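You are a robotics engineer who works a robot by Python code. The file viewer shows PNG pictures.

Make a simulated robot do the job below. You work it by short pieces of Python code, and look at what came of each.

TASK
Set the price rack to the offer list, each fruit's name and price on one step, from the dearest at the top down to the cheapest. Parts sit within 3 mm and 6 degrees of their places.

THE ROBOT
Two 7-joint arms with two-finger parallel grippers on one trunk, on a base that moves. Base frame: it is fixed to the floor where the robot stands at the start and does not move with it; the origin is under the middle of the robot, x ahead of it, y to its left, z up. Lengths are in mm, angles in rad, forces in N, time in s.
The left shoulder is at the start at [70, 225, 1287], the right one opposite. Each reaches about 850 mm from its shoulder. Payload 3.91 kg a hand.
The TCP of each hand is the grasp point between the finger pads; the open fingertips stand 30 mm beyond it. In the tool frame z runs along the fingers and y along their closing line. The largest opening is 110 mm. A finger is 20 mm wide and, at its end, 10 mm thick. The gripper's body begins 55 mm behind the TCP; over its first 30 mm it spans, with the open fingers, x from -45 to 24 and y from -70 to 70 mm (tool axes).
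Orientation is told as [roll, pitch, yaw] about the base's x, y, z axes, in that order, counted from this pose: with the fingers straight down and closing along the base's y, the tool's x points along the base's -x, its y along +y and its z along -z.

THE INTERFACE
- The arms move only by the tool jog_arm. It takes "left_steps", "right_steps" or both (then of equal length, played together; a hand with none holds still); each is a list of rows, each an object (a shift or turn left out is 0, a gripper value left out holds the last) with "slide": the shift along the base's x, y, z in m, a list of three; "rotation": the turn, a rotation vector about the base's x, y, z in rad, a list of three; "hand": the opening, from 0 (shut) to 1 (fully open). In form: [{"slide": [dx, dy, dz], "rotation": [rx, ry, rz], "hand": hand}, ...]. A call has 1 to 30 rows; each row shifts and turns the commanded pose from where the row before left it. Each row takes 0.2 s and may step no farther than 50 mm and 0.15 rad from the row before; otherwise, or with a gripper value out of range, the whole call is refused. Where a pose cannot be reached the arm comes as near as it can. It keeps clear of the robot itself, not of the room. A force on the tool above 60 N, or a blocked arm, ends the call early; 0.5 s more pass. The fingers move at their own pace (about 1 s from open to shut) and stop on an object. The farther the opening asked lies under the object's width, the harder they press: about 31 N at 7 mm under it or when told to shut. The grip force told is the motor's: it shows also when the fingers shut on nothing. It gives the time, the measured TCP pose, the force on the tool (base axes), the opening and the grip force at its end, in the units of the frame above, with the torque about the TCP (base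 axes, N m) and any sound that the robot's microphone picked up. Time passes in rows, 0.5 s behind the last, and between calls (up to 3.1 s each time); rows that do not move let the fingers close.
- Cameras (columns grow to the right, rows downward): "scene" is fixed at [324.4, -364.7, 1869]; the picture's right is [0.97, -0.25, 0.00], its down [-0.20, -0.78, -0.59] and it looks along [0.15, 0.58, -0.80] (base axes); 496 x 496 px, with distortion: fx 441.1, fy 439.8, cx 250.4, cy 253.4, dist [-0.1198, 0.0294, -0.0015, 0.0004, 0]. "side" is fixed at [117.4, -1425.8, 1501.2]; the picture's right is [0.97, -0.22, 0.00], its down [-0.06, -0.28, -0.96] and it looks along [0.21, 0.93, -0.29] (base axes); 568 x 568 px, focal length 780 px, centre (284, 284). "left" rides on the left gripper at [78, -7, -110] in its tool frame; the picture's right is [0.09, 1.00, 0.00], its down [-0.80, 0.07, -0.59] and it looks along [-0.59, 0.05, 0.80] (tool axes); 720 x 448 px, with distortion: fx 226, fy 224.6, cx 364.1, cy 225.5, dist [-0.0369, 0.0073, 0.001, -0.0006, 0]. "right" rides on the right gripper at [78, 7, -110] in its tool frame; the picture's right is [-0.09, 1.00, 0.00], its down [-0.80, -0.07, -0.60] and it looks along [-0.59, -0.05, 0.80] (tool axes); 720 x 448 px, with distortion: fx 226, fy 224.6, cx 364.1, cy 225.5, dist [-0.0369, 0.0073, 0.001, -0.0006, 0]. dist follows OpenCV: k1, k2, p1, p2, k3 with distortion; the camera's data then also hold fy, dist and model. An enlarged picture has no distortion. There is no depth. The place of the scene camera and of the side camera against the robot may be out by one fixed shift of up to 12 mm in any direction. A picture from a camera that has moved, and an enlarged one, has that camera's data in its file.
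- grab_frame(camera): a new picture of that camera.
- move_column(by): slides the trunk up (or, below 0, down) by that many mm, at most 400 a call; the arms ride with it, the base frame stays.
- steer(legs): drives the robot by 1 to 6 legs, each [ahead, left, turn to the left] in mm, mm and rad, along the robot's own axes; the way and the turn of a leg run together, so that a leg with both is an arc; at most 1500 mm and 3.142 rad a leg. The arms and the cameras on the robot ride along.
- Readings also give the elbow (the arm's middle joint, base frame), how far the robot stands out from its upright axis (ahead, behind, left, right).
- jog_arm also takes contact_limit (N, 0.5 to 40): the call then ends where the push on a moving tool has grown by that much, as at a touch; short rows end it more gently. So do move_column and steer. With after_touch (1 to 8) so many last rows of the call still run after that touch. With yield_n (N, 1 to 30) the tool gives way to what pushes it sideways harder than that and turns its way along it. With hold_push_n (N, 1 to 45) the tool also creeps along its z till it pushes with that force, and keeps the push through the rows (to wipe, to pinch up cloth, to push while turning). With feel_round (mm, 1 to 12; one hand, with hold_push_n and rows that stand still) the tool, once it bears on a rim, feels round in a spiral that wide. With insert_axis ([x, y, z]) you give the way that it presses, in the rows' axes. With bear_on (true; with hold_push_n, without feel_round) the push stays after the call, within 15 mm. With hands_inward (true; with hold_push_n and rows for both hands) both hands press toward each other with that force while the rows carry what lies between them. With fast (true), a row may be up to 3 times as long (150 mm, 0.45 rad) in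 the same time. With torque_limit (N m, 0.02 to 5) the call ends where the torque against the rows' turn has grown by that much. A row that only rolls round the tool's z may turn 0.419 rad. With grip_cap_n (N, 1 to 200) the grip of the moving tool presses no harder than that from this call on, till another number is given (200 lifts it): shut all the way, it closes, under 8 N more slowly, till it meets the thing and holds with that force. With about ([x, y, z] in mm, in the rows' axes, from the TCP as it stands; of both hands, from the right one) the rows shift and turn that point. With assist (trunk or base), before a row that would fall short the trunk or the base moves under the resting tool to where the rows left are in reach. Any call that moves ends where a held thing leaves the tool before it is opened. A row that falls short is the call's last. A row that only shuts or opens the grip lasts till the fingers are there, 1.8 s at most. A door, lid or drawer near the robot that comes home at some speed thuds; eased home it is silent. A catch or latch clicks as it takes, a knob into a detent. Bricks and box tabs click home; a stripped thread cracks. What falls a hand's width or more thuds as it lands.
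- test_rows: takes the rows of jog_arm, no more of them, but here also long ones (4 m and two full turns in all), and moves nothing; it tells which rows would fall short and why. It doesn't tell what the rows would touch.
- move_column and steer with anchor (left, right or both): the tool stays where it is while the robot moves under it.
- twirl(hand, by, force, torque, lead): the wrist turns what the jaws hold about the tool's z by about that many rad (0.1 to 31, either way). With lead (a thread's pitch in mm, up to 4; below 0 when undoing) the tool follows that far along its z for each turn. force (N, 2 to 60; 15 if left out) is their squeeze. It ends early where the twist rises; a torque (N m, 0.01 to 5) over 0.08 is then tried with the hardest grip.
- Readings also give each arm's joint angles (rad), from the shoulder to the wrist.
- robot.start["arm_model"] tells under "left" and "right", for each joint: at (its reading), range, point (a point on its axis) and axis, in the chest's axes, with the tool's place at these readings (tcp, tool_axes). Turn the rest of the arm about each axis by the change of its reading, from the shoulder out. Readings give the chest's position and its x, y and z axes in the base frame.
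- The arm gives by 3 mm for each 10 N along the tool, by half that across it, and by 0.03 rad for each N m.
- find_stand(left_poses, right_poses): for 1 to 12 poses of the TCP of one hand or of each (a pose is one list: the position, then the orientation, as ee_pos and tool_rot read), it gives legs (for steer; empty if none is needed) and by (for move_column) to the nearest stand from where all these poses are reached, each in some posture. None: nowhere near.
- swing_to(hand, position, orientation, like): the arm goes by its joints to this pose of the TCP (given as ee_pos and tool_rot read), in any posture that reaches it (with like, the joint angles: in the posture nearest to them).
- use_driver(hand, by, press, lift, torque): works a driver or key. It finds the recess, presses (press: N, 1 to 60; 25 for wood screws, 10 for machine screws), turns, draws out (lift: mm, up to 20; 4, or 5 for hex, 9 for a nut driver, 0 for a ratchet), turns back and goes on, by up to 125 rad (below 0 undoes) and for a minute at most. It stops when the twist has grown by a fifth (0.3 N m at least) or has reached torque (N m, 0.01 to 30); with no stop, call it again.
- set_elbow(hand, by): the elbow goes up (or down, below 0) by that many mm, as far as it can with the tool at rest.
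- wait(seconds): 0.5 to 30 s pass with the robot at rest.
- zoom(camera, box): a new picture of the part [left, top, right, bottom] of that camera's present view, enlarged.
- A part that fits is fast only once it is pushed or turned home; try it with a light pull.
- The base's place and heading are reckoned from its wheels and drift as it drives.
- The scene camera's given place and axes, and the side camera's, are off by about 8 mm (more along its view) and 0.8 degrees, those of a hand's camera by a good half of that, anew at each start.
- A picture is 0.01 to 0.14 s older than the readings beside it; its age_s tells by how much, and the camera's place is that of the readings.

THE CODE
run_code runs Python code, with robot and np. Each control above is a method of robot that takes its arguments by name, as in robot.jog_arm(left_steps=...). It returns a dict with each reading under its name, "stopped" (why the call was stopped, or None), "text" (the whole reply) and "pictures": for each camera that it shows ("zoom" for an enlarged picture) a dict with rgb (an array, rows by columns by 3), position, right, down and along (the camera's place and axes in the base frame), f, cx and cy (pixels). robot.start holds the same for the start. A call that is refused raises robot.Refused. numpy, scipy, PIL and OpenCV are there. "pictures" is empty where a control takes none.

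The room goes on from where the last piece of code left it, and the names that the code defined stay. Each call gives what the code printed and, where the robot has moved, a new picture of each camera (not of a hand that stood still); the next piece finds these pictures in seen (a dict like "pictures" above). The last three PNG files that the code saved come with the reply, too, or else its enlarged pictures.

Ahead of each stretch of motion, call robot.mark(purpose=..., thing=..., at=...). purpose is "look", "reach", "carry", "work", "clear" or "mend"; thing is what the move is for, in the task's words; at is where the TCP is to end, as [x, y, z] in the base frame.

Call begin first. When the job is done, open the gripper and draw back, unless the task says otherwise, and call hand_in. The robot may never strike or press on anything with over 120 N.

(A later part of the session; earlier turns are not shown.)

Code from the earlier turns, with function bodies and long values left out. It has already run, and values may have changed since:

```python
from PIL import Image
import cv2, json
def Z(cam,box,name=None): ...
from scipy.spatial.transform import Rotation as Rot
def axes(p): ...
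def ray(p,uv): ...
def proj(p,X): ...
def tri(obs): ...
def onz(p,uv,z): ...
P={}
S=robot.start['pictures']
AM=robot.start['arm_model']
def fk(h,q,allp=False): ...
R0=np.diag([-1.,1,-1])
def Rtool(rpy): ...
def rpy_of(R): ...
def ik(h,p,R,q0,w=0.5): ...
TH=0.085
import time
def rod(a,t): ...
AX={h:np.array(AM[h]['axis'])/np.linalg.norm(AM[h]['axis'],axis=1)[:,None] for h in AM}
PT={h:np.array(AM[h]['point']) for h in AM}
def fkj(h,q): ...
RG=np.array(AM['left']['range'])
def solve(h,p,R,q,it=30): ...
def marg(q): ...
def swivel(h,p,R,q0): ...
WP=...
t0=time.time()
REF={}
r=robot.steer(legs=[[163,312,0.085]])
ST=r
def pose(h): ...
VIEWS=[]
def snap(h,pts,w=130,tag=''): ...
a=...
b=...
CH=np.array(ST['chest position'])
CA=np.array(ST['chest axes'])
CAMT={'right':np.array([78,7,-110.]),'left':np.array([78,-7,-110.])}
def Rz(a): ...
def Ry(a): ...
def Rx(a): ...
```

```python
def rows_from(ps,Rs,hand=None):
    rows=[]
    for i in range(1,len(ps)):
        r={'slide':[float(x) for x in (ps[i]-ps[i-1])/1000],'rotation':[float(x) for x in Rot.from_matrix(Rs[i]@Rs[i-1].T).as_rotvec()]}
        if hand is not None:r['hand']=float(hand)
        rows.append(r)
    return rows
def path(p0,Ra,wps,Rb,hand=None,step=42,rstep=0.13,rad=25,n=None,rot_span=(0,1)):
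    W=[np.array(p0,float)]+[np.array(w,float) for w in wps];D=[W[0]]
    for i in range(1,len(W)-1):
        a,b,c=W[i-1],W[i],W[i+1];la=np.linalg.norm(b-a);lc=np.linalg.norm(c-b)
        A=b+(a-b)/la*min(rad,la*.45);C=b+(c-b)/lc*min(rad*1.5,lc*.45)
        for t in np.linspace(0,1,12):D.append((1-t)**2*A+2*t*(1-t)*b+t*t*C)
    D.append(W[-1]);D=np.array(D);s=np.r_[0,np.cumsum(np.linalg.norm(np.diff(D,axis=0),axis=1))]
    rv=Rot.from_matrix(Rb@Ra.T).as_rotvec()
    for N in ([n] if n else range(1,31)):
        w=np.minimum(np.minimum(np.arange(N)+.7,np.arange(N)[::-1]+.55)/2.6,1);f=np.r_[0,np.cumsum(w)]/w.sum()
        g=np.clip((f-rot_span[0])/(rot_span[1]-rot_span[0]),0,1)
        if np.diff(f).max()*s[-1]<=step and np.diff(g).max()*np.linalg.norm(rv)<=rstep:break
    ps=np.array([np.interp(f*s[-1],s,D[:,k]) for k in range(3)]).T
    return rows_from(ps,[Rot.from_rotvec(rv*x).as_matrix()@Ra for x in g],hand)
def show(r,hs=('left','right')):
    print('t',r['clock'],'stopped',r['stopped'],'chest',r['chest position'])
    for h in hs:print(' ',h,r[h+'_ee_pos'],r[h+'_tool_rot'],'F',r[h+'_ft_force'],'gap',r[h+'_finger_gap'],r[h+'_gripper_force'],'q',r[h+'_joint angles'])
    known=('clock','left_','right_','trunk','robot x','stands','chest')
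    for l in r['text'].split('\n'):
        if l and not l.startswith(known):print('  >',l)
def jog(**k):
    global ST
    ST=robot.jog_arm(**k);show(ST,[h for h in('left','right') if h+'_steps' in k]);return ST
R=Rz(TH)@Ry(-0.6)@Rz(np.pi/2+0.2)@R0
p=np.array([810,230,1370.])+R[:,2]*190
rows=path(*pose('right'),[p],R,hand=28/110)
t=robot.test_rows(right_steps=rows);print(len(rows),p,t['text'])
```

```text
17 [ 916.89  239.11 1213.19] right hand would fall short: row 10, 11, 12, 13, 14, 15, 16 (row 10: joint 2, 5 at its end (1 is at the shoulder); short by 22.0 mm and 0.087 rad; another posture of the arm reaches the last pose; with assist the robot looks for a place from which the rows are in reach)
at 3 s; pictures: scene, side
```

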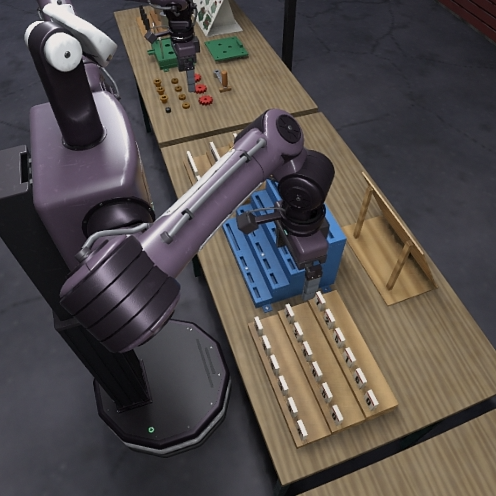

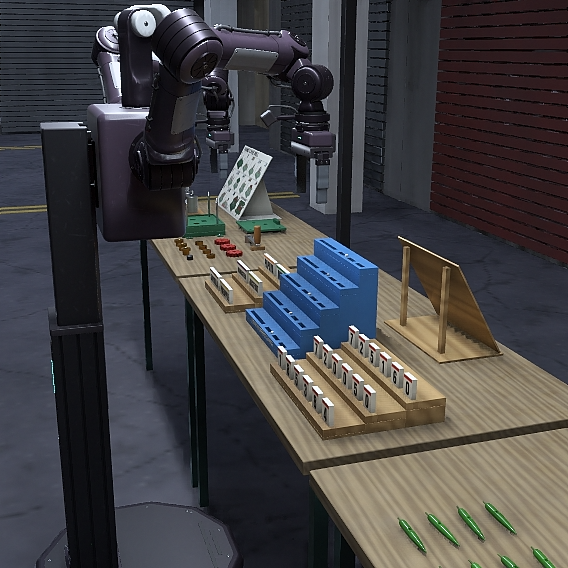

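```python
for h,pts,yaw in WP:
    for pp in pts:
        o=swivel(h,CA@(np.array(pp)-CH),CA@Rtool([0,0,yaw+TH]),[0.5,1.2,-0.9,1.8,-1.2,-0.3,0.6]);m=max(o,key=lambda x:x[0])
        print(h,pp,round(m[0],2),m[1],CA.T@m[2]+CH)
o=swivel('right',CA@(p-CH),CA@R,[2.0,0.3,-2.1,1,-1.05,0.25,0.55])
for m in sorted(o,key=lambda x:x[1][2])[::2]:print(round(m[0],2),m[1],CA.T@m[2]+CH)
```

```text
right (474, 141, 875) 0.31 [ 1.43  0.99 -2.03  2.2  -1.13 -0.39  1.15] [ 440.87 -120.81 1254.33]
right (498, -142, 875) 0.65 [-0.23  1.8  -0.52  1.86 -0.78  0.02  0.27] [ 300.08 -187.2  1341.2 ]
right (644, 157, 905) 0.4 [ 1.69  0.68 -2.14  1.69 -1.07  0.04  0.99] [ 501.15  -49.9  1306.17]
right (667, -128, 905) 0.37 [ 1.69  1.14 -2.18  1.31 -1.1   0.17  0.21] [ 408.38 -147.92 1293.69]
right (490, 355, 885) 0.42 [ 1.66  0.09 -2.14  1.86 -1.   -0.06  1.73] [ 542.7   120.58 1304.25]
right (498, 255, 885) 0.4 [ 1.64  0.46 -2.16  2.05 -1.03 -0.19  1.52] [ 529.09   11.   1295.5 ]
right (680, 370, 1120) 0.37 [ 2.19  0.   -2.2   1.35 -1.09  0.73  1.34] [ 492.22  142.21 1451.26]
right (688, 265, 1070) 0.32 [ 2.08  0.32 -2.18  1.54 -1.14  0.5   1.19] [ 507.44   48.93 1420.08]
left (415, 785, 875) 0.54 [-0.18  1.7  -0.46  1.97 -0.92 -0.12  0.34] [ 196.94  850.76 1312.11]
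left (430, 645, 875) 0.35 [ 1.33  1.33 -1.9   2.17 -1.12 -0.35  0.76] [ 261.2   844.48 1258.94]
left (590, 805, 905) 0.37 [ 1.7   1.08 -2.18  1.41 -1.1   0.14  0.33] [ 332.71  821.51 1295.69]
left (480, 460, 885) 0.4 [ 1.64  0.5  -2.17  2.06 -1.04 -0.2   1.47] [ 459.02  706.04 1293.9 ]
left (670, 475, 1120) 0.31 [ 2.21  0.29 -2.22  1.54 -1.15  0.63  1.16] [ 434.52  644.64 1452.29]
-0.94 [ 2.27 -0.31 -3.5   1.04  0.47  0.57  1.92] [ 467.49  208.79 1457.5 ]
-0.81 [ 2.29 -0.26 -3.38  1.06  0.32  0.6   1.79] [ 467.09  196.21 1465.22]
-0.69 [ 2.31 -0.2  -3.26  1.08  0.17  0.62  1.66] [ 467.95  182.72 1470.6 ]
-0.57 [ 2.31 -0.15 -3.14  1.08  0.02  0.63  1.53] [ 470.13  168.74 1473.44]
-0.45 [ 2.31 -0.09 -3.02  1.08 -0.14  0.62  1.4 ] [ 473.6   154.7  1473.59]
-0.34 [ 2.29 -0.04 -2.9   1.07 -0.29  0.61  1.27] [ 478.24  141.05 1471.04]
-0.22 [ 2.27  0.02 -2.78  1.05 -0.44  0.58  1.15] [ 483.87  128.21 1465.87]
-0.09 [ 2.23  0.06 -2.66  1.02 -0.58  0.54  1.02] [ 490.2   116.53 1458.29]
0.04 [ 2.19  0.11 -2.53  0.98 -0.72  0.49  0.9 ] [ 496.96  106.32 1448.59]
0.17 [ 2.14  0.14 -2.39  0.94 -0.84  0.42  0.78] [ 503.8    97.75 1437.17]
0.31 [ 2.09  0.18 -2.25  0.9  -0.95  0.34  0.67] [ 510.45   90.93 1424.5 ]
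0.42 [ 2.03  0.2  -2.1   0.85 -1.05  0.24  0.56] [ 516.63   85.84 1411.06]
0.33 [ 1.97  0.22 -1.95  0.81 -1.13  0.14  0.47] [ 522.19   82.36 1397.31]
0.26 [ 1.91  0.23 -1.79  0.77 -1.2   0.02  0.38] [ 527.03   80.31 1383.6 ]
0.21 [ 1.86  0.23 -1.63  0.73 -1.26 -0.11  0.29] [ 531.15   79.46 1370.15]
0.17 [ 1.8   0.23 -1.46  0.7  -1.3  -0.24  0.21] [ 534.6    79.61 1357.04]
0.13 [ 1.74  0.23 -1.3   0.67 -1.33 -0.38  0.14] [ 537.43   80.59 1344.21]
0.11 [ 1.69  0.22 -1.13  0.65 -1.36 -0.53  0.07] [ 539.71   82.32 1331.52]
0.1 [ 1.64  0.21 -0.96  0.64 -1.37 -0.68  0.  ] [ 541.48   84.79 1318.77]
0.09 [ 1.58  0.19 -0.8   0.64 -1.37 -0.82 -0.07] [ 542.74   88.1  1305.69]
0.1 [ 1.53  0.17 -0.63  0.64 -1.36 -0.97 -0.15] [ 543.43   92.39 1292.02]
0.13 [ 1.48  0.14 -0.48  0.66 -1.34 -1.11 -0.23] [ 543.44   97.91 1277.46]
0.17 [ 1.42  0.11 -0.33  0.7  -1.29 -1.25 -0.33] [ 542.54  104.79 1261.83]
at 3 s; pictures: none, as the robot has not moved
```

```python
q0=np.array(ST['right_joint angles']);q1=np.array([2.03,0.2,-2.1,0.85,-1.05,0.24,0.56]);lo=1e9
for t in np.linspace(0,1,9):
    T,A,J,pts=fkj('right',q0+(q1-q0)*t);T=CA.T@T+CH;lo=min(lo,T[2]);print(T,CA.T@pts[3]+CH)
if lo>1120:
    robot.mark(purpose='look',thing='offer list',at=[float(x) for x in p])
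    ST=robot.swing_to(hand='right',position=[float(x) for x in p],orientation=[float(x) for x in rpy_of(R)],like=[float(x) for x in q1]);show(ST)
```

```text
[ 519.11   58.89 1248.95] [ 266.81 -105.24 1503.1 ]
[ 565.      6.29 1256.48] [ 241.65 -160.01 1433.16]
[ 611.19  -25.72 1227.58] [ 252.08 -190.03 1354.01]
[ 665.41  -11.6  1176.83] [ 296.89 -192.71 1286.48]
[ 721.06   49.85 1127.96] [ 364.56 -169.01 1247.91]
[ 767.5   133.57 1095.3 ] [ 436.99 -122.99 1247.07]
[ 807.86  203.67 1084.94] [ 495.04  -60.72 1282.17]
[ 857.8   236.84 1113.  ] [ 523.97   10.99 1342.14]
[ 917.61  238.35 1212.79] [ 516.92   85.79 1410.4 ]
at 3 s; pictures: none, as the robot has not moved
```

```python
robot.mark(purpose='look',thing='offer list',at=[float(x) for x in p])
try:
    ST=robot.swing_to(hand='right',position=[float(x) for x in p],orientation=[float(x) for x in rpy_of(R)],like=[float(x) for x in q1]);show(ST)
    f=robot.grab_frame(camera='right')['pictures']['right']
    uv=proj(f,[(845,428,1033),(869,126,1036),(1013,143,808),(990,445,808)]);print(uv)
    lo=uv.min(0)-15;hi=uv.max(0)+15
    z=Z('right',[int(max(0,lo[0])),int(max(0,lo[1])),int(hi[0]),int(hi[1])],'a.png')
except robot.Refused as e: print('refused',e)
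```

```text
t 8.4 stopped None chest [157.1, 322.5, 1286.4]
  left [444.1, 829.7, 1172.6] [-0.003, 0.0, 0.093] F [0.1, -0.4, 0.0] gap 110.0 0.0 q [0.223, 2.365, -0.339, 1.986, -1.176, 0.681, 1.895]
  right [916.1, 240.9, 1212.5] [-0.587, 0.111, 1.826] F [0.5, 0.9, 0.1] gap 110.1 0.1 q [2.025, 0.225, -2.04, 0.871, -1.086, 0.197, 0.534]
[[443.39 286.48]
 [565.53  45.51]
 [458.12  58.28]
 [415.44 202.45]]
at 8 s; pictures: scene, right, side, a.png
```

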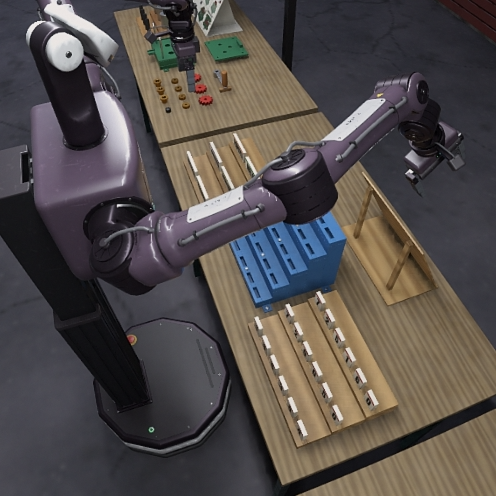

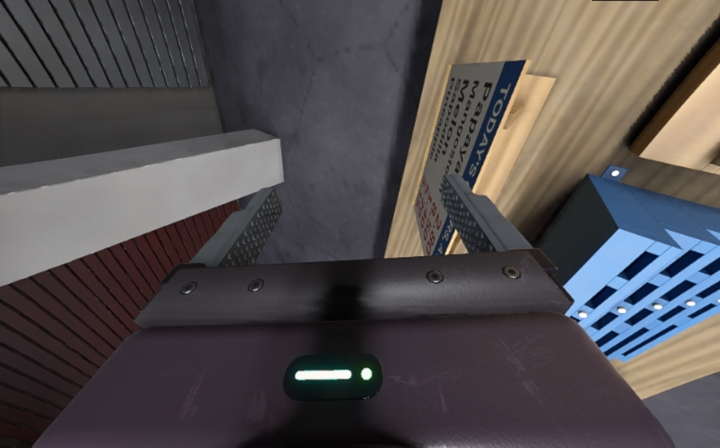

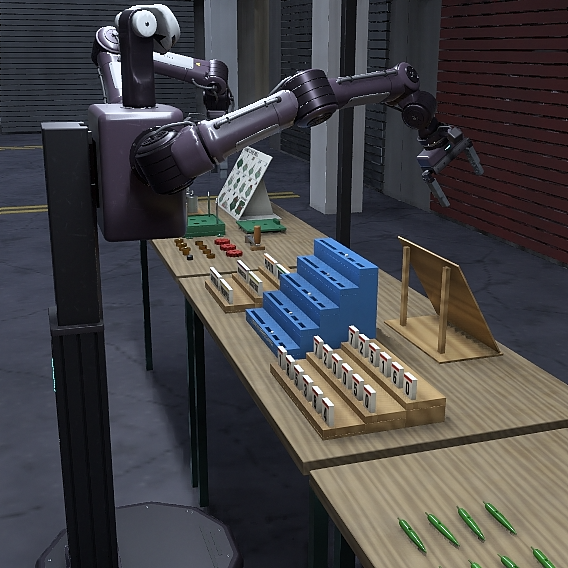

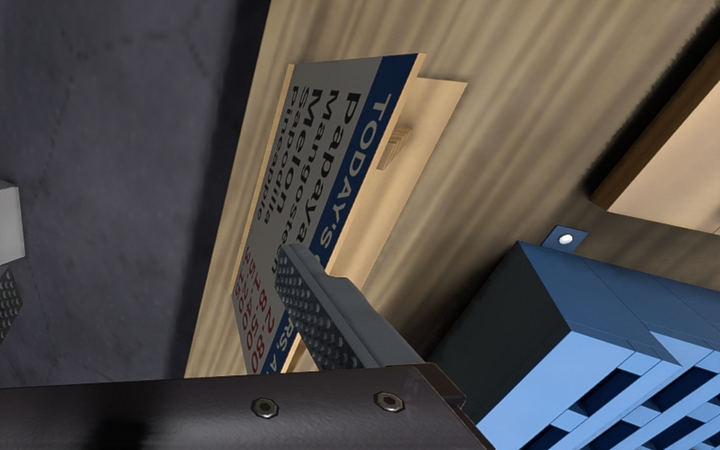

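```python
eu=np.array([np.cos(TH),np.sin(TH),0]);ev=np.array([-np.sin(TH),np.cos(TH),0]);ez=np.array([0,0,1.])
def rect(p,O,a,b,W,H,s):
    g=np.stack(np.meshgrid(np.arange(W*s)/s,np.arange(H*s)/s),-1).reshape(-1,2)
    uv=proj(p,O+g[:,:1]*a+g[:,1:]*b).reshape(int(H*s),int(W*s),2).astype(np.float32)
    return cv2.remap(p['rgb'],uv[...,0],uv[...,1],cv2.INTER_CUBIC)
def Zavg(cam,box,n=4):
    ps=[Z(cam,box) for i in range(n)];p=dict(ps[0]);p['rgb']=np.mean([x['rgb'] for x in ps],0).astype(np.uint8);return p
dn=eu*0.53-ez*0.85;O=np.array([869,110,1036.])-dn*20
z1=Zavg('right',[385,170,485,260]);z2=Zavg('right',[390,50,540,260])
br=lambda im:np.clip(im.astype(float)*2,0,255).astype(np.uint8)
Image.fromarray(br(rect(z2,O,ev,dn,340,300,2.5))).save('a.png')
Image.fromarray(br(rect(z1,O+ev*170,ev,dn,170,300,3))).save('b.png')
Image.fromarray(br(np.rot90(z1['rgb']))).save('c.png')
_=snap('right',[(680,270,1000)],140,'r1')
```

```text
at 8 s; pictures: a.png, b.png, c.png
```

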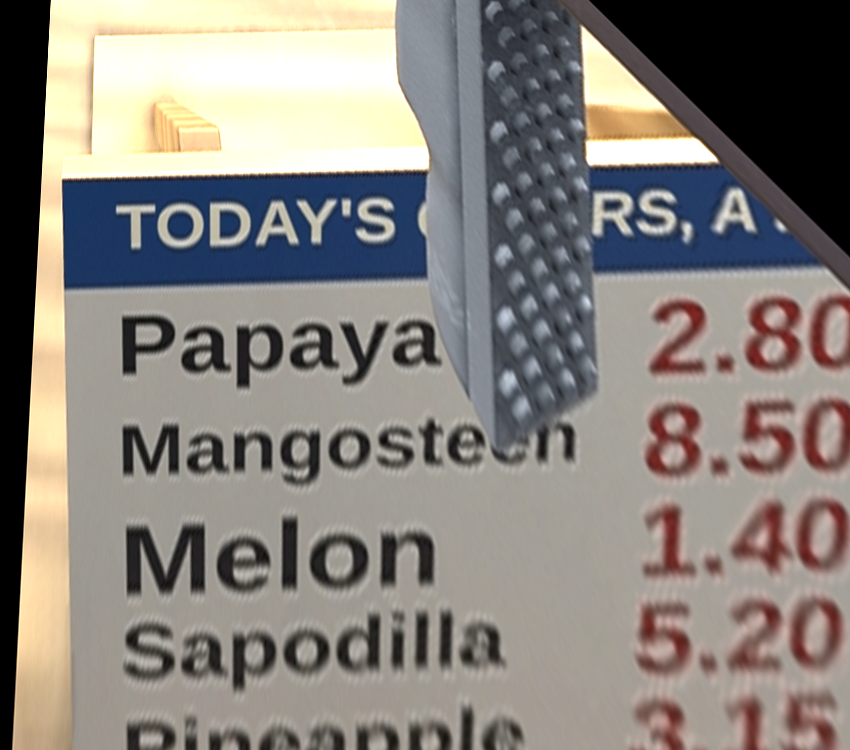

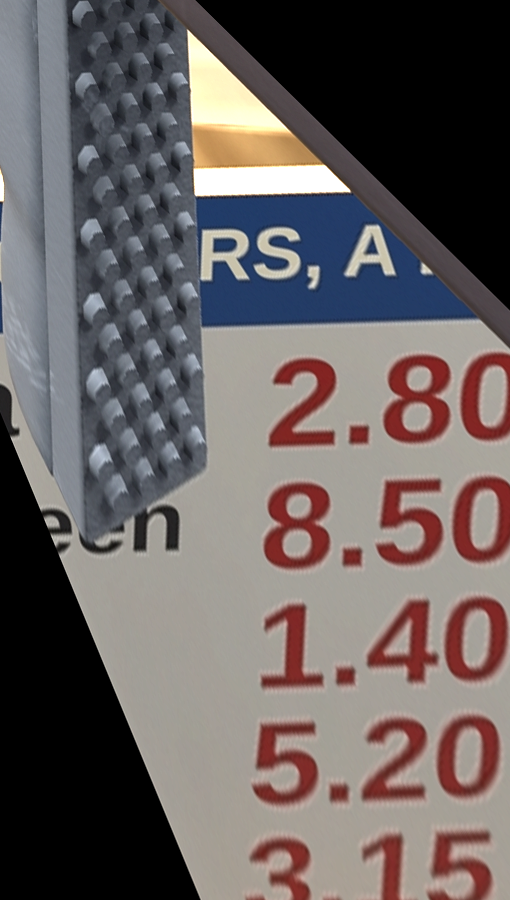

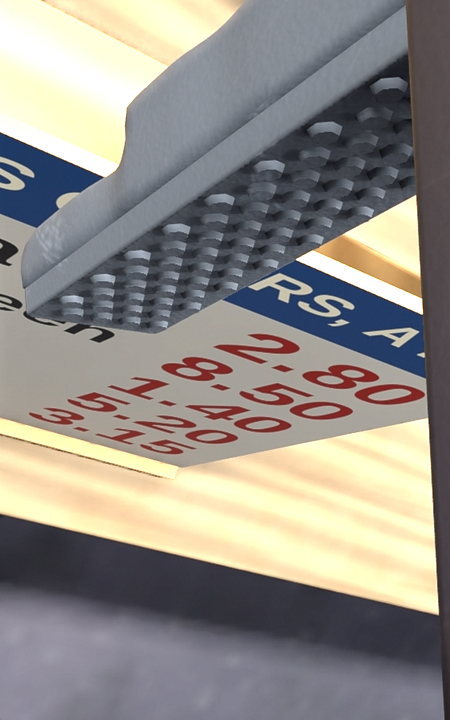

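```python
Image.fromarray(br(rect(z2,O,ev,dn,400,400,2))).save('a.png')
```

```text
at 8 s; pictures: a.png
```

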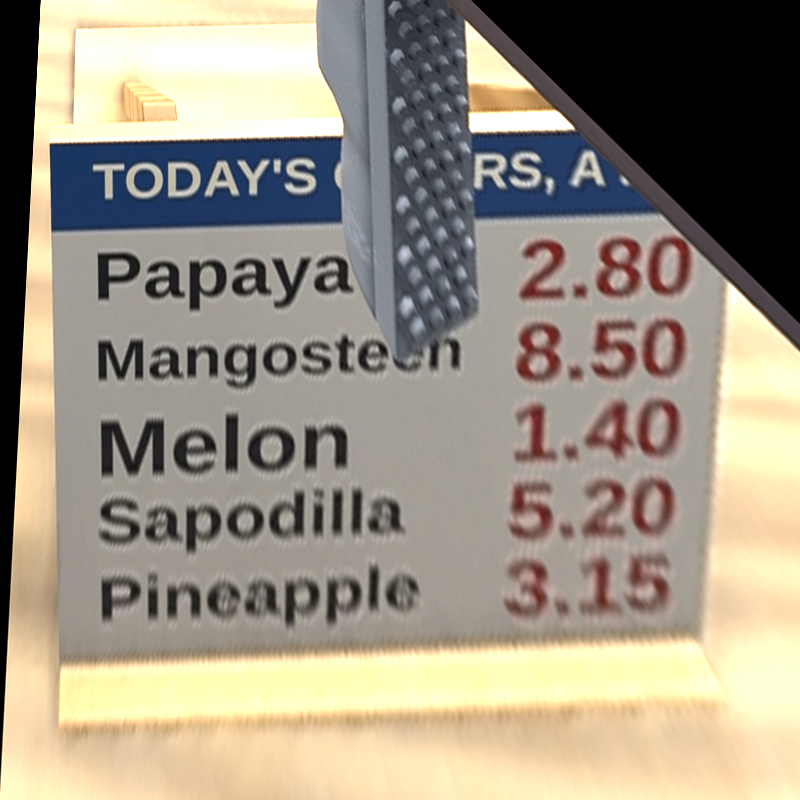

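```python
V=VIEWS[4];RT=Rz(TH)
for z in (828,):
    o=onz(V,(150,157),z);print(o)
    for uv in [(147,181),(145,209),(137,280),(178,178),(175,206),(267,170),(263,198),(302,167),(392,159),(450,153),(538,145),(598,140)]:print(uv,RT.T@(onz(V,uv,z)-o))
    for uv in [(167,302),(152,420),(195,322),(283,315)]:print(uv,RT.T@(onz(V,uv,z+45)-o))
V=P['sc_top'];o=onz(V,(351,490),1009)
for uv in [(81,49),(163,28),(105,63),(124,58),(192,207),(211,201),(431,461)]:print(uv,RT.T@(onz(V,uv,1009)-o))
V=VIEWS[8];o=onz(V,(180,117),864);print(o)
for uv in [(187,153),(522,148),(525,184),(583,154)]:print(uv,RT.T@(onz(V,uv,864)-o))
Image.fromarray(VIEWS[0]['rgb']).save('a.png');Image.fromarray(VIEWS[13]['rgb']).save('b.png')
```

```text
[496.5  228.76 828.  ]
(147, 181) [ 9.   -0.08  0.  ]
(145, 209) [19.82  0.48  0.  ]
(137, 280) [48.53  0.65  0.  ]
(178, 178) [ 8.94 13.09  0.  ]
(175, 206) [19.7  13.39  0.  ]
(267, 170) [ 8.98 50.73  0.  ]
(263, 198) [19.68 51.11  0.  ]
(302, 167) [ 9.06 65.46  0.  ]
(392, 159) [  9.14 103.11   0.  ]
(450, 153) [  8.87 127.13   0.  ]
(538, 145) [  8.89 163.44   0.  ]
(598, 140) [  9.07 188.1    0.  ]
(167, 302) [48.32  0.41 45.  ]
(152, 420) [97.57  0.82 45.  ]
(195, 322) [57.29 13.38 45.  ]
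(283, 315) [57.47 49.98 45.  ]
(81, 49) [ -5.88 313.74  -0.  ]
(163, 28) [ 41.3  314.45  -0.  ]
(105, 63) [  1.96 299.54  -0.  ]
(124, 58) [ 12.83 299.77  -0.  ]
(192, 207) [  3.13 188.    -0.  ]
(211, 201) [ 13.74 188.67  -0.  ]
(431, 461) [41.91  3.03 -0.  ]
[435.79 603.58 864.  ]
(187, 153) [10.12 -0.45  0.  ]
(522, 148) [ -1.86 109.72   0.  ]
(525, 184) [  8.5 109.8   0. ]
(583, 154) [ -2.06 129.6    0.  ]
at 8 s; pictures: a.png, b.png
```

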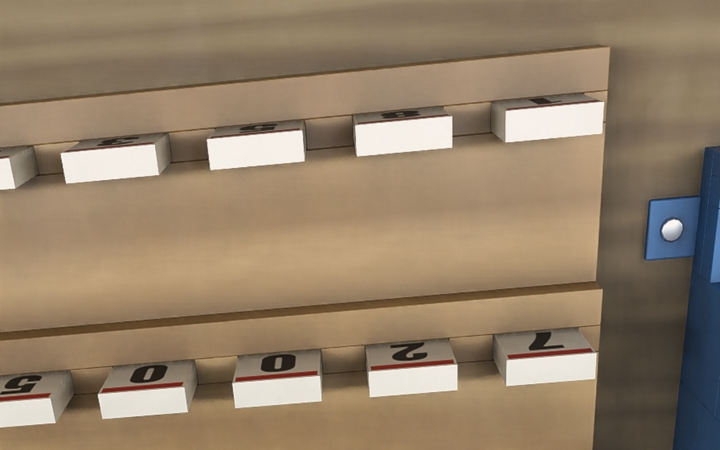

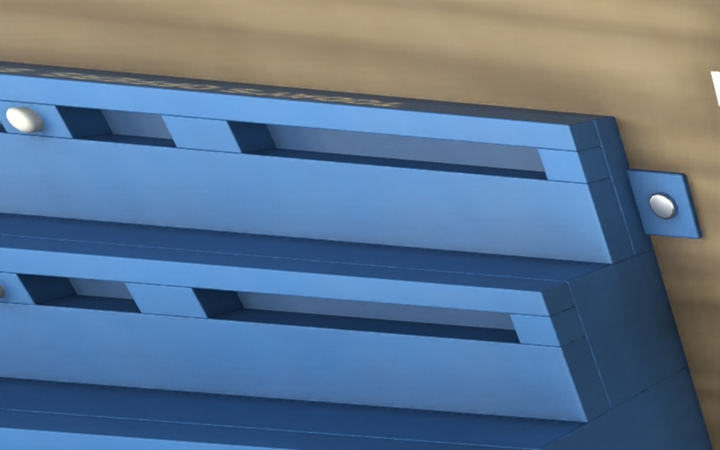

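```python
from scipy.ndimage import map_coordinates,gaussian_filter1d
M=dict(x0=496.5,y0=228.8,z0=828,th=TH,rx=0,ry=0,D=48,Hs=45,L=312,su=14.4,sw=11,c0=32,c1=84,c2=145,c3=244,ld=37.3,ln=112,dep=20,t=10,wd=36,wn=110,H=62)
DIG=['185384','720050','725160'];NAM=[['SAPODILLA','PINEAPPLE'],['MANGOSTEEN','JACKFRUIT'],['PAPAYA','MELON']]
TK=('x','y','z','a','b','c')
def settile(n,v):
    for k,x in zip(TK,v):M[n+k]=float(x)
TILES=[]
for i in range(3):
    for j in range(6):
        n=f'd{i}{j}';TILES.append(n);settile(n,[*(np.array([473.7,140.8,864.7])+eu*85*i-ev*56.9*j+ez*15*i),0,0,TH])
    for j in range(2):
        n=f'n{i}{j}';TILES.append(n);settile(n,[*(np.array([416,781.5,864.7])+eu*85*i-ev*131*j+ez*15*i),0,0,TH])
for c in('left','right','scene','side'):
    for k in range(7):M[f'{c}{k}']=0.
def rackT(M):return np.array([M['x0'],M['y0'],M['z0']]),rod(ez,M['th'])@rod([0,1,0],M['ry'])@rod([1,0,0],M['rx'])
def tileT(M,n):return np.array([M[n+'x'],M[n+'y'],M[n+'z']]),rod(ez,M[n+'c'])@rod([0,1,0],M[n+'b'])@rod([1,0,0],M[n+'a'])
def tw(M,n):return M['wd'] if n[0]=='d' else M['wn']
def slotpos(M,k,j):
    o,R=rackT(M);return o+R@np.array([k*M['D']+M['su'],M[f'c{j}'],k*M['Hs']])
def edges(M,n):
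    E=[]
    if n=='rack':
        o,R=rackT(M);D,L=M['D'],M['L']
        for k in range(5):
            u=k*D;z=k*M['Hs']
            E+=[[(u,0,z),(u,L,z)],[(u+D,0,z),(u+D,L,z)],[(u,0,z),(u+D,0,z)],[(u,L,z),(u+D,L,z)],[(u,0,z),(u,0,z-28)],[(u,L,z),(u,L,z-28)]]
            a,b=u+M['su']-M['sw']/2,u+M['su']+M['sw']/2
            for j in range(4):
                l=(M['ln'] if j==3 else M['ld'])/2;c,d=M[f'c{j}']-l,M[f'c{j}']+l
                E+=[[(a,c,z),(a,d,z)],[(b,c,z),(b,d,z)],[(a,c,z),(b,c,z)],[(a,d,z),(b,d,z)]]
    else:
        o,R=tileT(M,n);a=M['t']/2;b=tw(M,n)/2;C=[(-a,-b),(a,-b),(a,b),(-a,b)];H=M['H']
        for i in range(4):E+=[[(*C[i],0),(*C[(i+1)%4],0)],[(*C[i],0),(*C[i],-H)],[(*C[i],-H),(*C[(i+1)%4],-H)]]
    return np.array(E,float)@R.T+o
def cam(M,p):
    c=p['cam'];A=p.setdefault('A',axes(p));d=np.array([M[f'{c}{k}'] for k in range(7)]);t=p.get('tag')
    pos=p['position']+A.T@d[:3];A=Rot.from_rotvec(d[3:6]).as_matrix()@A
    if t and t+'_0' in M:
        e=np.array([M[f'{t}_{k}'] for k in range(6)]);pos=pos+e[:3];A=A@Rot.from_rotvec(-e[3:]).as_matrix()
    return pos,A,p['f']*(1+d[6])
def pj(M,p,X,C=None):
    pos,A,f=C or cam(M,p);c=(np.atleast_2d(X)-pos)@A.T;return c[:,:2]/np.maximum(c[:,2:],1)*f+[p['cx'],p['cy']]
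def hit(o,X,bo,bR,lo,hi):
    a=(o-bo)@bR;d=(X-bo)@bR-a;d[np.abs(d)<1e-9]=1e-9
    t1=(np.array(lo)-a)/d;t2=(np.array(hi)-a)/d;tn=np.minimum(t1,t2).max(1);tf=np.maximum(t1,t2).min(1)
    return (tn<tf)&(tn<1)&(tf>0)
def visible(M,p,X):
    o=cam(M,p)[0];v=np.ones(len(X),bool);ro,rR=rackT(M);e=0.05
    for k in range(5):v&=~hit(o,X,ro,rR,(k*M['D']+e,e,-35),(5*M['D']-e,M['L']-e,k*M['Hs']-e))
    for n in TILES:
        a=M['t']/2-e;b=tw(M,n)/2-e;v&=~hit(o,X,*tileT(M,n),(-a,-b,-M['H']+e),(a,b,-e))
    if 'tcp' in p:
        g=p['gap']/2;to,tR=p['tcp'];to=to+o-p['position']+tR@FOFF[p['cam']]
        for lo,hi in[((-13,g-1,-60),(13,g+14,33)),((-13,-g-14,-60),(13,-g+1,33)),((-13,g,-60),(15,g+24,5)),((-13,-g-24,-60),(15,-g,5)),((-45,-75,-85),(28,75,-52))]:v&=~hit(o,X,to,tR,lo,hi)
    return v
FOFF={'left':np.zeros(3),'right':np.zeros(3)}
def samples(M,p,n,sp=9):
    E=edges(M,n);C=cam(M,p);ei=[];ts=[];A=pj(M,p,E[:,0],C);B=pj(M,p,E[:,1],C);Ls=np.linalg.norm(A-B,axis=1)
    for i,l in enumerate(Ls):
        if l<12 or l>2e4:continue
        t=np.linspace(5/l,1-5/l,int(np.clip(l/sp,2,400)));ts+=list(t);ei+=[i]*len(t)
    if not ei:return None
    ei=np.array(ei);ts=np.array(ts);X=E[ei,0]+(E[ei,1]-E[ei,0])*ts[:,None];uv=pj(M,p,X,C);H,W=p['rgb'].shape[:2]
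    ok=(uv[:,0]>8)&(uv[:,0]<W-9)&(uv[:,1]>8)&(uv[:,1]<H-9)
    if n!='rack' and p.get('held')!=n:ok&=X[:,2]>M[n+'z']-38
    if not ok.any():return None
    ok[ok]=visible(M,p,X[ok])
    if not ok.any():return None
    T=((B-A)/np.maximum(Ls,1e-6)[:,None])[ei]
    return ei[ok],ts[ok],uv[ok],T[ok]
def measure(M,p,n,rad,thr=2.5):
    s=samples(M,p,n)
    if s is None:return None
    ei,ts,uv,T=s;N=np.c_[-T[:,1],T[:,0]];r=np.arange(-rad-3,rad+3.01,.5);w=np.arange(-3,3.1,1.5)
    g=uv[:,None,None]+N[:,None,None]*r[None,:,None,None]+T[:,None,None]*w[None,None,:,None]
    im=p['rgb'].astype(np.float32);pr=np.stack([map_coordinates(im[...,c],[g[...,1],g[...,0]],order=1,mode='nearest').mean(2) for c in range(3)],-1)
    G=np.linalg.norm(gaussian_filter1d(pr,1.6,axis=1,order=1),axis=2)*2
    pk=np.zeros_like(G,bool);pk[:,1:-1]=(G[:,1:-1]>=G[:,:-2])&(G[:,1:-1]>G[:,2:]);pk&=np.abs(r)<=rad
    sc=np.where(pk,G*np.exp(-.5*(r/(rad*.8))**2),0);k=np.clip(sc.argmax(1),1,len(r)-2);I=np.arange(len(k))
    a,b,c=G[I,k-1],G[I,k],G[I,k+1];d=r[k]+.25*(a-c)/np.minimum(a-2*b+c,-1e-6);ok=(sc.max(1)>0)&(b>thr)
    if not ok.any():return None
    cnt=np.bincount(ei[ok],minlength=ei.max()+1);wt=np.minimum(1,np.sqrt(8/np.maximum(cnt[ei],1)))*np.minimum(1,b/8)
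    return dict(p=p,n=n,ei=ei[ok],ts=ts[ok],uv=(uv+N*d[:,None])[ok],N=N[ok],w=wt[ok])
def resid(M,obs):
    Ec={};Cc={};out=[]
    for o in obs:
        if o['n'] not in Ec:Ec[o['n']]=edges(M,o['n'])
        if id(o['p']) not in Cc:Cc[id(o['p'])]=cam(M,o['p'])
        E=Ec[o['n']];X=E[o['ei'],0]+(E[o['ei'],1]-E[o['ei'],0])*o['ts'][:,None]
        out.append(((pj(M,o['p'],X,Cc[id(o['p'])])-o['uv'])*o['N']).sum(1))
    return out
def gn(M,fun,pri,w=1,sc=1,it=3):
    ks=list(pri);mu=np.array([pri[k][0] for k in ks]);sg=np.array([pri[k][1] for k in ks])
    for i in range(it):
        r=fun(M);J=np.zeros((len(r),len(ks)));x=np.array([M[k] for k in ks])
        for j,k in enumerate(ks):
            M[k]=x[j]+1e-5;J[:,j]=(fun(M)-r)/1e-5*sg[j];M[k]=x[j]
        d=np.zeros(len(ks))
        for m in range(8):
            W=w**2/(1+((r+J@d)/sc)**2);Hh=J.T@(J*W[:,None])+np.eye(len(ks));d=-np.linalg.solve(Hh,J.T@(W*r)+(x-mu)/sg)
        for j,k in enumerate(ks):M[k]=float(x[j]+d[j]*sg[j])
    return dict(zip(ks,np.sqrt(np.diag(np.linalg.inv(Hh)))*sg))
def fit(M,views,objs,pri,rads=(10,5,2.5)):
    for rad in rads:
        obs=[o for p in views for n in objs if n not in p.get('skip',()) for o in [measure(M,p,n,rad)] if o]
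        sd=gn(M,lambda M:np.concatenate(resid(M,obs)),pri,np.concatenate([o['w'] for o in obs]),max(.6,rad/4),1)
    return obs,sd
def overlay(M,p,objs=None,s=1):
    im=cv2.resize(p['rgb'],None,fx=s,fy=s,interpolation=cv2.INTER_CUBIC).copy()
    for n in objs or ['rack']+TILES:
        q=samples(M,p,n,6)
        if q:
            for u in q[2]:im[int(round((u[1]+.5)*s-.5)),int(round((u[0]+.5)*s-.5))]=0;cv2.circle(im,(int(round(((u[0]+.5)*s-.5)*8)),int(round(((u[1]+.5)*s-.5)*8))),6,(255,255,0) if n=='rack' else (255,0,255),-1,cv2.LINE_AA,3)
    return im
def sheet(ims,name,c=2):
    h=max(i.shape[0] for i in ims);w=max(i.shape[1] for i in ims);r=(len(ims)+c-1)//c;o=np.zeros((h*r,w*c,3),np.uint8)
    for k,i in enumerate(ims):o[k//c*h:k//c*h+i.shape[0],k%c*w:k%c*w+i.shape[1]]=i
    Image.fromarray(o).save(name)
for k,p_ in REF.items():p_['cam']=k[0]
for k,p_ in P.items():p_['cam']={'sc':'scene','si':'side','r_':'right'}[k[:2]]
def rk(u,v,z):return lambda M:rackT(M)[0]+rackT(M)[1]@np.array([u*M['D'],v*M['L'],z*M['Hs']])
def tl(n,a,b):return lambda M:tileT(M,n)[0]+tileT(M,n)[1]@np.array([a*5,b*tw(M,n)/2,0])+np.array([M[n[0]+'X'],M[n[0]+'Y'],M[n[0]+'Z']])+np.cross(ez,tileT(M,n)[0]-[550,0 if n[0]=='d' else 730,0])*M[n[0]+'R']
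PO=[(P['sc_rack'],(36,216),rk(0,1,0)),(P['sc_rack'],(214,43),rk(4,1,4)),(P['sc_rack'],(259,31),rk(5,1,4)),(P['sc_rack'],(407,268),rk(5,0,4)),(P['sc_rack'],(355,285),rk(4,0,4)),(P['sc_rack'],(136,459),rk(0,0,0)),
(P['si_rack'],(22,319),rk(0,1,0)),(P['si_rack'],(280,52),rk(4,1,4)),(P['si_rack'],(524,160),rk(5,0,4)),(P['si_rack'],(453,166),rk(4,0,4)),(P['si_rack'],(229,398),rk(1,0,1)),
(VIEWS[4],(150,157),rk(0,0,0)),(VIEWS[4],(167,302),rk(1,0,1)),(VIEWS[4],(152,420),rk(2,0,1)),(VIEWS[13],(570,125),rk(0,1,0)),(VIEWS[13],(542,292),rk(1,1,1)),(VIEWS[13],(584,421),rk(2,1,1)),
(VIEWS[8],(180,117),tl('n01',-1,-1)),(VIEWS[8],(525,184),tl('n01',1,1)),(VIEWS[0],(553,121),tl('d00',0,0)),(VIEWS[0],(550,369),tl('d10',0,0)),(VIEWS[0],(110,165),tl('d03',0,0))]
for n,(a,b) in dict(d00=((67,112),(62,173)),d05=((188,408),(224,362)),d10=((152,78),(191,136)),d15=((286,367),(372,316)),d20=((235,43),(316,101)),d25=((383,326),(516,271))).items():PO+=[(P['sc_dig'],a,tl(n,0,0)),(P['si_dig'],b,tl(n,0,0))]
for n,e,a,b in [('n00',1,(68,157),(61,142)),('n01',-1,(166,391),(163,258)),('n20',1,(296,69),(341,73)),('n11',-1,(289,341),(315,218))]:PO+=[(P['sc_nam'],a,tl(n,0,e)),(P['si_nam'],b,tl(n,0,e))]
def campri(c,a,b):return {**{f'{c}{k}':(0,a) for k in range(3)},**{f'{c}{k}':(0,b) for k in range(3,6)}}
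for a in 'dn':
    for b in 'XYZR':M[a+b]=0.
pri={**campri('left',3,.005),**campri('right',3,.005),**campri('scene',15,.02),**campri('side',25,.02),**{k:(M[k],20) for k in('x0','y0','z0','dX','dY','dZ','nX','nY','nZ')},'th':(TH,.02),'dR':(0,.02),'nR':(0,.02),'L':(312,3)}
fun=lambda M:np.concatenate([pj(M,p,f(M))[0]-uv for p,uv,f in PO])
gn(M,fun,pri,1,30,4);print(fun(M));print({k:round(M[k],4) for k in pri})
for n in TILES:settile(n,[*tl(n,0,0)(M),0,0,M['th']])
sheet([overlay(M,VIEWS[i]) for i in(1,7,11,14)],'a.png');sheet([overlay(M,REF[k]) for k in(('scene',1),('side',4))],'b.png')
```

```text
[-0.   -2.06  0.61 -0.43  1.07  0.27 -1.02 -0.78 -0.45 -2.62  1.55 -1.79  0.46  0.16  0.74  1.22  0.46  0.25 -0.29  0.46 -0.08 -0.64  0.43  0.16 -1.09 -0.09
 -1.47 -1.68 -0.43 -0.59 -1.56 -0.9   2.27  0.81  0.26 -0.66 -0.34  1.43  2.1   1.98  1.84 -0.68 -2.04 -0.06  1.11  1.69 -0.36  0.34  0.95  0.3  -0.42 -0.12
 -0.18  1.42 -0.85  0.32 -0.29  0.01  0.28 -0.19 -0.17  2.44 -0.31 -0.85 -1.47  0.12  0.97 -0.01  0.78 -0.54  1.41  0.6  -0.95 -0.39 -0.91  0.36 -0.98  0.89
 -1.2  -1.46  0.16  1.19  0.21 -0.2 ]
{'left0': 1.0437, 'left1': 1.8975, 'left2': 0.0144, 'left3': -0.0039, 'left4': 0.0029, 'left5': -0.007, 'right0': -1.6253, 'right1': -1.94, 'right2': 0.1174, 'right3': -0.0064, 'right4': 0.01, 'right5': 0.0044, 'scene0': -2.6466, 'scene1': -9.4034, 'scene2': -1.6568, 'scene3': 0.0038, 'scene4': -0.0026, 'scene5': -0.0054, 'side0': 3.5273, 'side1': 3.6348, 'side2': 0.1559, 'side3': -0.0022, 'side4': -0.0019, 'side5': 0.0014, 'x0': 491.7183, 'y0': 220.4276, 'z0': 828.3955, 'dX': 4.3495, 'dY': 3.5594, 'dZ': -2.2823, 'nX': 7.2571, 'nY': 7.9092, 'nZ': -2.3412, 'th': 0.0826, 'dR': -0.002, 'nR': -0.0016, 'L': 312.1769}
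at 8 s; pictures: a.png, b.png
```

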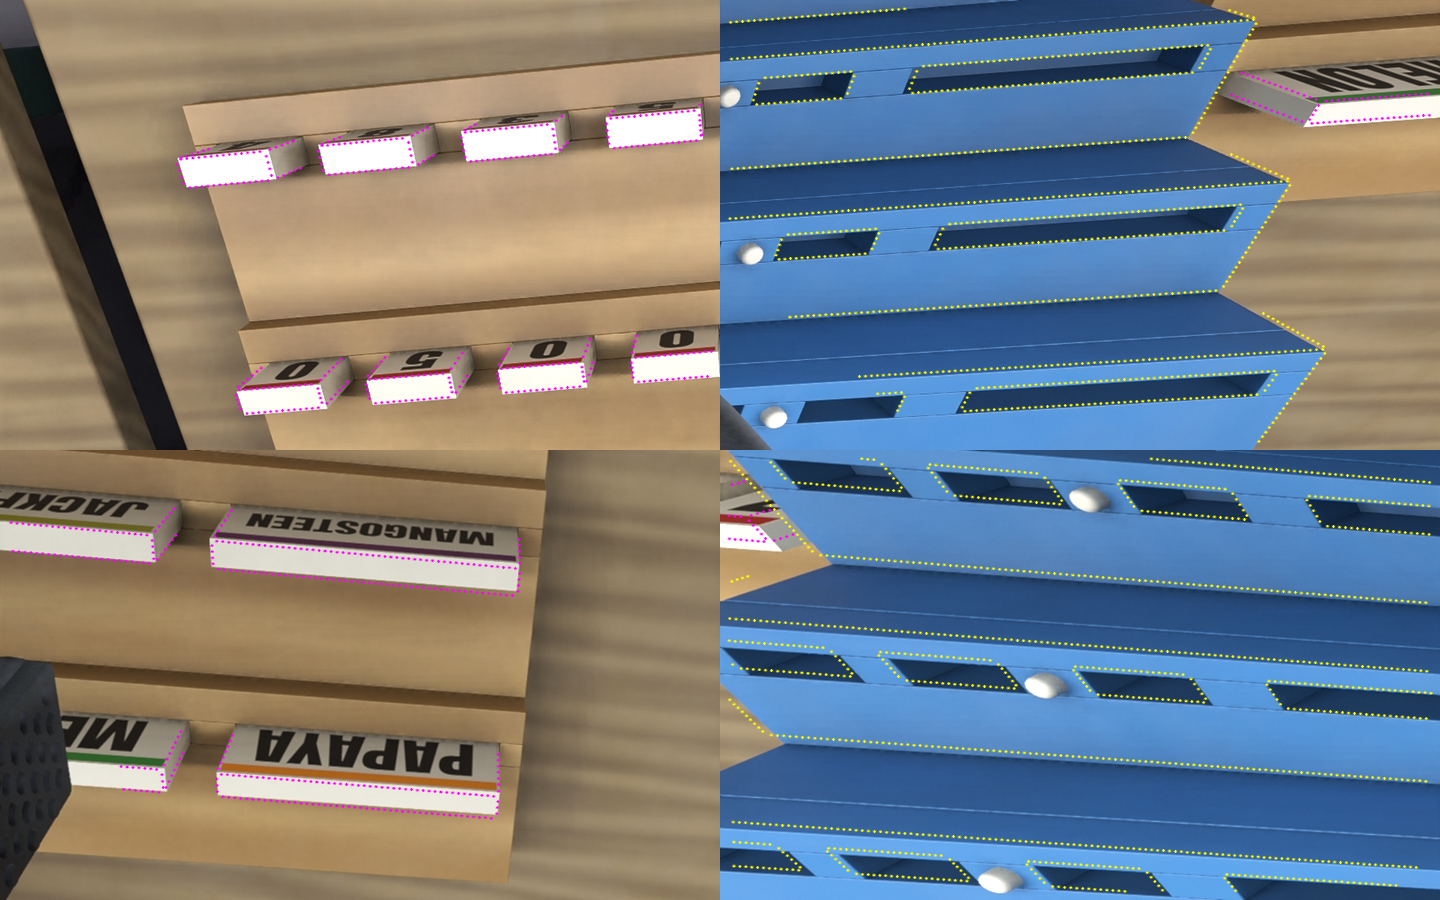

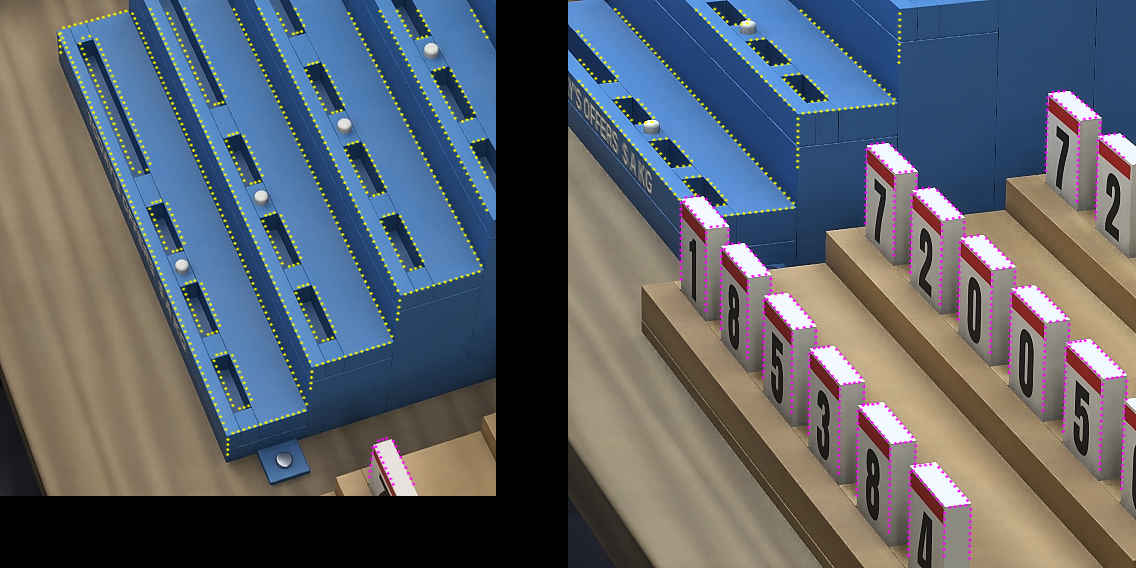

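```python
def tagpri(t,a=.3,b=.001):
    for k in range(6):M.setdefault(f'{t}_{k}',0.)
    return {**{f'{t}_{k}':(0,a) for k in range(3)},**{f'{t}_{k}':(0,b) for k in range(3,6)}}
DIMS=['D','Hs','L','su','sw','c0','c1','c2','c3','ld','ln','t','wd','wn']
def allpri():
    return {**campri('left',3,.005),**campri('right',3,.005),**campri('scene',15,.02),**campri('side',25,.02),**{k:(M[k],20) for k in('x0','y0','z0')},'th':(TH,.02),**{k:(M[k],2) for k in DIMS}}
def report(obs):
    rs=resid(M,obs);d={}
    for o,r in zip(obs,rs):d.setdefault(o['p'].get('tag') or o['p']['cam'],[]).extend(r)
    print({k:(len(v),round(float(np.median(np.abs(v))),2)) for k,v in d.items()})
t0=time.time()
pri=allpri();pri.update({n+k:(M[n+k],3) for n in TILES for k in 'xyz'});pri.update({c+'6':(0,.005) for c in('left','right','scene','side')})
obs,sd=fit(M,VIEWS[:16]+list(REF.values()),['rack']+TILES,pri,(8,6,4,2.5,2.5))
report(obs);print(time.time()-t0)
print({k:(round(M[k],4),round(float(sd[k]),4)) for k in pri if k[:3] not in TILES})
o,R=rackT(M)
for n in TILES:print(n,tileT(M,n)[0],(tileT(M,n)[0]-o)@R)
sheet([overlay(M,VIEWS[i]) for i in(16,7,11,14)],'a.png')
```

```text
{'r0': (3170, 0.15), 'l0': (3293, 0.16), 'scene': (4861, 0.11), 'side': (6492, 0.12)}
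18.773963928222656
{'left0': (2.4929, 1.1165), 'left1': (4.4092, 0.6874), 'left2': (-1.0733, 1.0759), 'left3': (-0.0032, 0.0005), 'left4': (0.0074, 0.0003), 'left5': (-0.0148, 0.0003), 'right0': (-4.4039, 0.6572), 'right1': (-4.2629, 0.6911), 'right2': (-0.2459, 1.1269), 'right3': (-0.0032, 0.0006), 'right4': (0.0062, 0.0004), 'right5': (0.0027, 0.0003), 'scene0': (-2.8045, 0.8003), 'scene1': (-6.7256, 0.7868), 'scene2': (3.0356, 2.3837), 'scene3': (0.0017, 0.0004), 'scene4': (-0.0034, 0.0004), 'scene5': (-0.0056, 0.0004), 'side0': (-5.3564, 0.8225), 'side1': (-1.0741, 0.7158), 'side2': (-5.9295, 3.7091), 'side3': (0.0003, 0.0002), 'side4': (-0.0067, 0.0003), 'side5': (0.0021, 0.0004), 'x0': (491.4852, 0.5958), 'y0': (219.9428, 0.5916), 'z0': (827.801, 0.6041), 'th': (0.0837, 0.0003), 'D': (48.2451, 0.0742), 'Hs': (45.3203, 0.0705), 'L': (311.7282, 0.4687), 'su': (14.0409, 0.0291), 'sw': (11.0089, 0.0273), 'c0': (31.1625, 0.082), 'c1': (83.4743, 0.1397), 'c2': (143.8238, 0.2218), 'c3': (241.4013, 0.3651), 'ld': (37.0748, 0.0752), 'ln': (111.4896, 0.1871), 't': (10.3347, 0.0223), 'wd': (36.2786, 0.0657), 'wn': (110.7936, 0.1803), 'left6': (0.0001, 0.0022), 'right6': (0.0017, 0.0019), 'scene6': (-0.0002, 0.0014), 'side6': (-0.0006, 0.0014)}
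d00 [477.69 143.07 862.25] [-20.17 -75.45  34.45]
d01 [482.42  86.86 862.29] [ -20.17 -131.85   34.49]
d02 [487.13  30.74 862.28] [ -20.16 -188.18   34.48]
d03 [491.86 -25.41 862.29] [ -20.14 -244.53   34.49]
d04 [496.56 -81.53 862.3 ] [ -20.16 -300.84   34.5 ]
d05 [ 501.25 -137.65  862.33] [ -20.17 -357.15   34.53]
n00 [423.48 789.63 862.11] [-20.12 573.38  34.3 ]
n01 [434.41 659.29 862.13] [-20.14 442.59  34.33]
d10 [562.87 150.11 877.41] [ 65.3  -75.56  49.61]
d11 [567.62  93.97 877.41] [  65.33 -131.89   49.61]
d12 [572.33  37.87 877.39] [  65.34 -188.19   49.59]
d13 [577.05 -18.28 877.4 ] [  65.34 -244.54   49.6 ]
d14 [581.76 -74.41 877.42] [  65.34 -300.87   49.62]
d15 [ 586.45 -130.53  877.46] [  65.32 -357.19   49.66]
n10 [508.69 796.78 877.14] [ 65.38 573.38  49.34]
n11 [519.59 666.44 877.26] [ 65.35 442.59  49.46]
d20 [648.11 157.29 892.48] [150.84 -75.53  64.68]
d21 [652.84 101.13 892.5 ] [ 150.85 -131.89   64.7 ]
d22 [657.55  45.03 892.48] [ 150.86 -188.19   64.68]
d23 [662.25 -11.13 892.51] [ 150.85 -244.54   64.71]
d24 [666.98 -67.25 892.52] [ 150.86 -300.86   64.72]
d25 [ 671.63 -123.37  892.56] [ 150.81 -357.18   64.76]
n20 [593.94 803.91 892.23] [150.93 573.35  64.42]
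n21 [604.79 673.6  892.28] [150.84 442.59  64.48]
at 8 s; pictures: a.png
```

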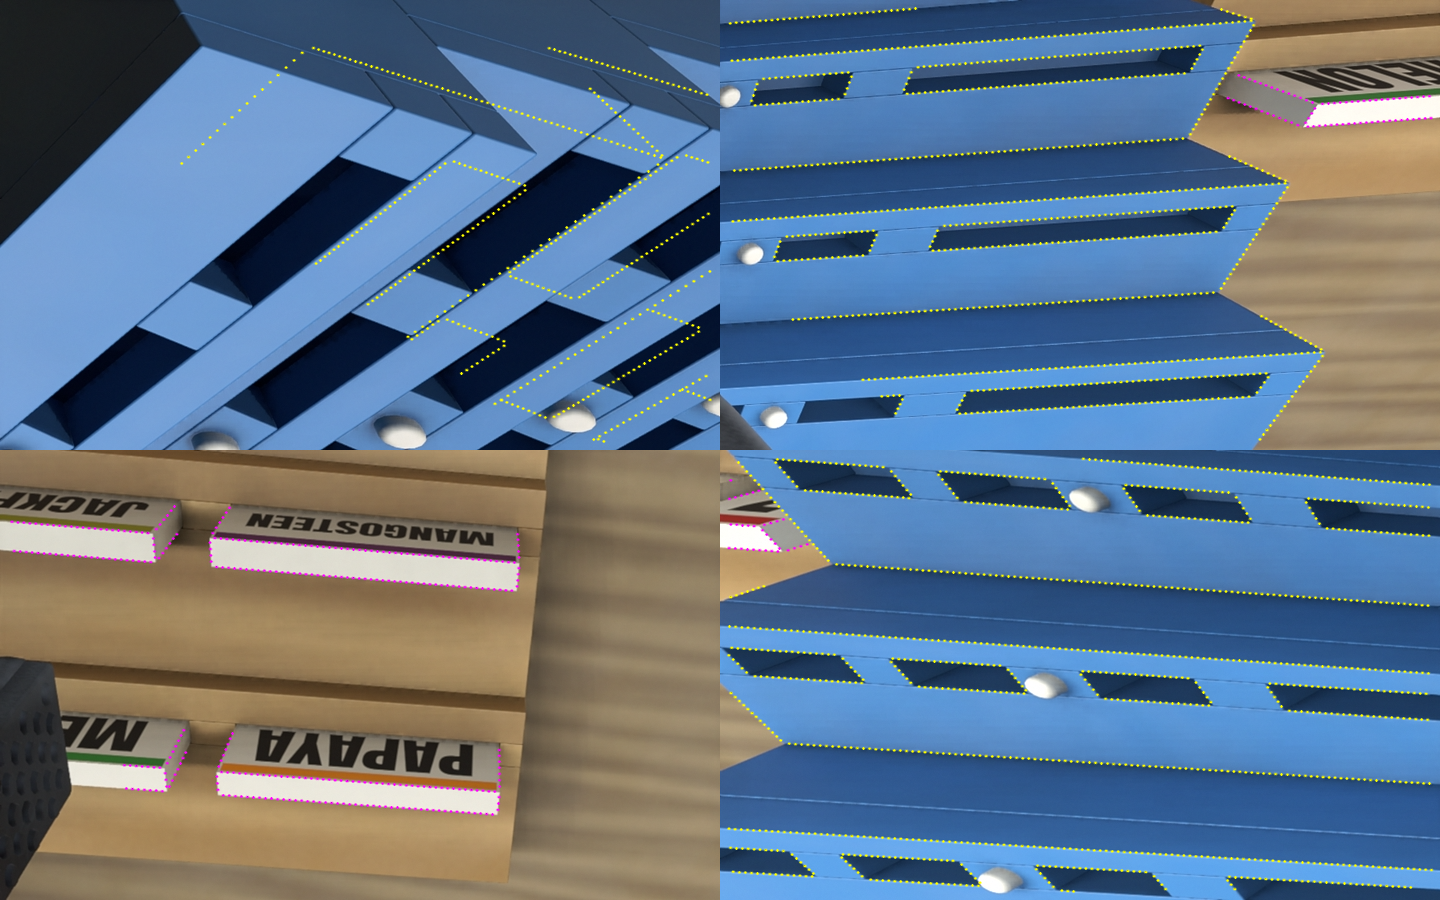

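```python
FI={}
for h in('right','left'):
    FI[h,110]=[Zavg(h,[170,165,330,265]),Zavg(h,[400,165,560,265])]
    for p_ in FI[h,110]:p_.update(cam=h,tcp=pose(h),gap=ST[h+'_finger_gap'])
ims=[]
for h in('right','left'):
    for p_ in FI[h,110]:
        im=np.clip(p_['rgb']*1.6,0,255).astype(np.uint8);to,tR=p_['tcp']
        X=np.array([(x,y,z) for x in(-10,10) for y in(-55,55) for z in(30,0)])@tR.T+to
        for u in proj(p_,X):cv2.circle(im,(int(u[0]),int(u[1])),2,(255,0,0),-1)
        for u in pj(M,p_,X):cv2.circle(im,(int(u[0]),int(u[1])),2,(0,255,0),-1)
        ims.append(im)
sheet(ims,'a.png')
```

```text
at 8 s; pictures: a.png
```

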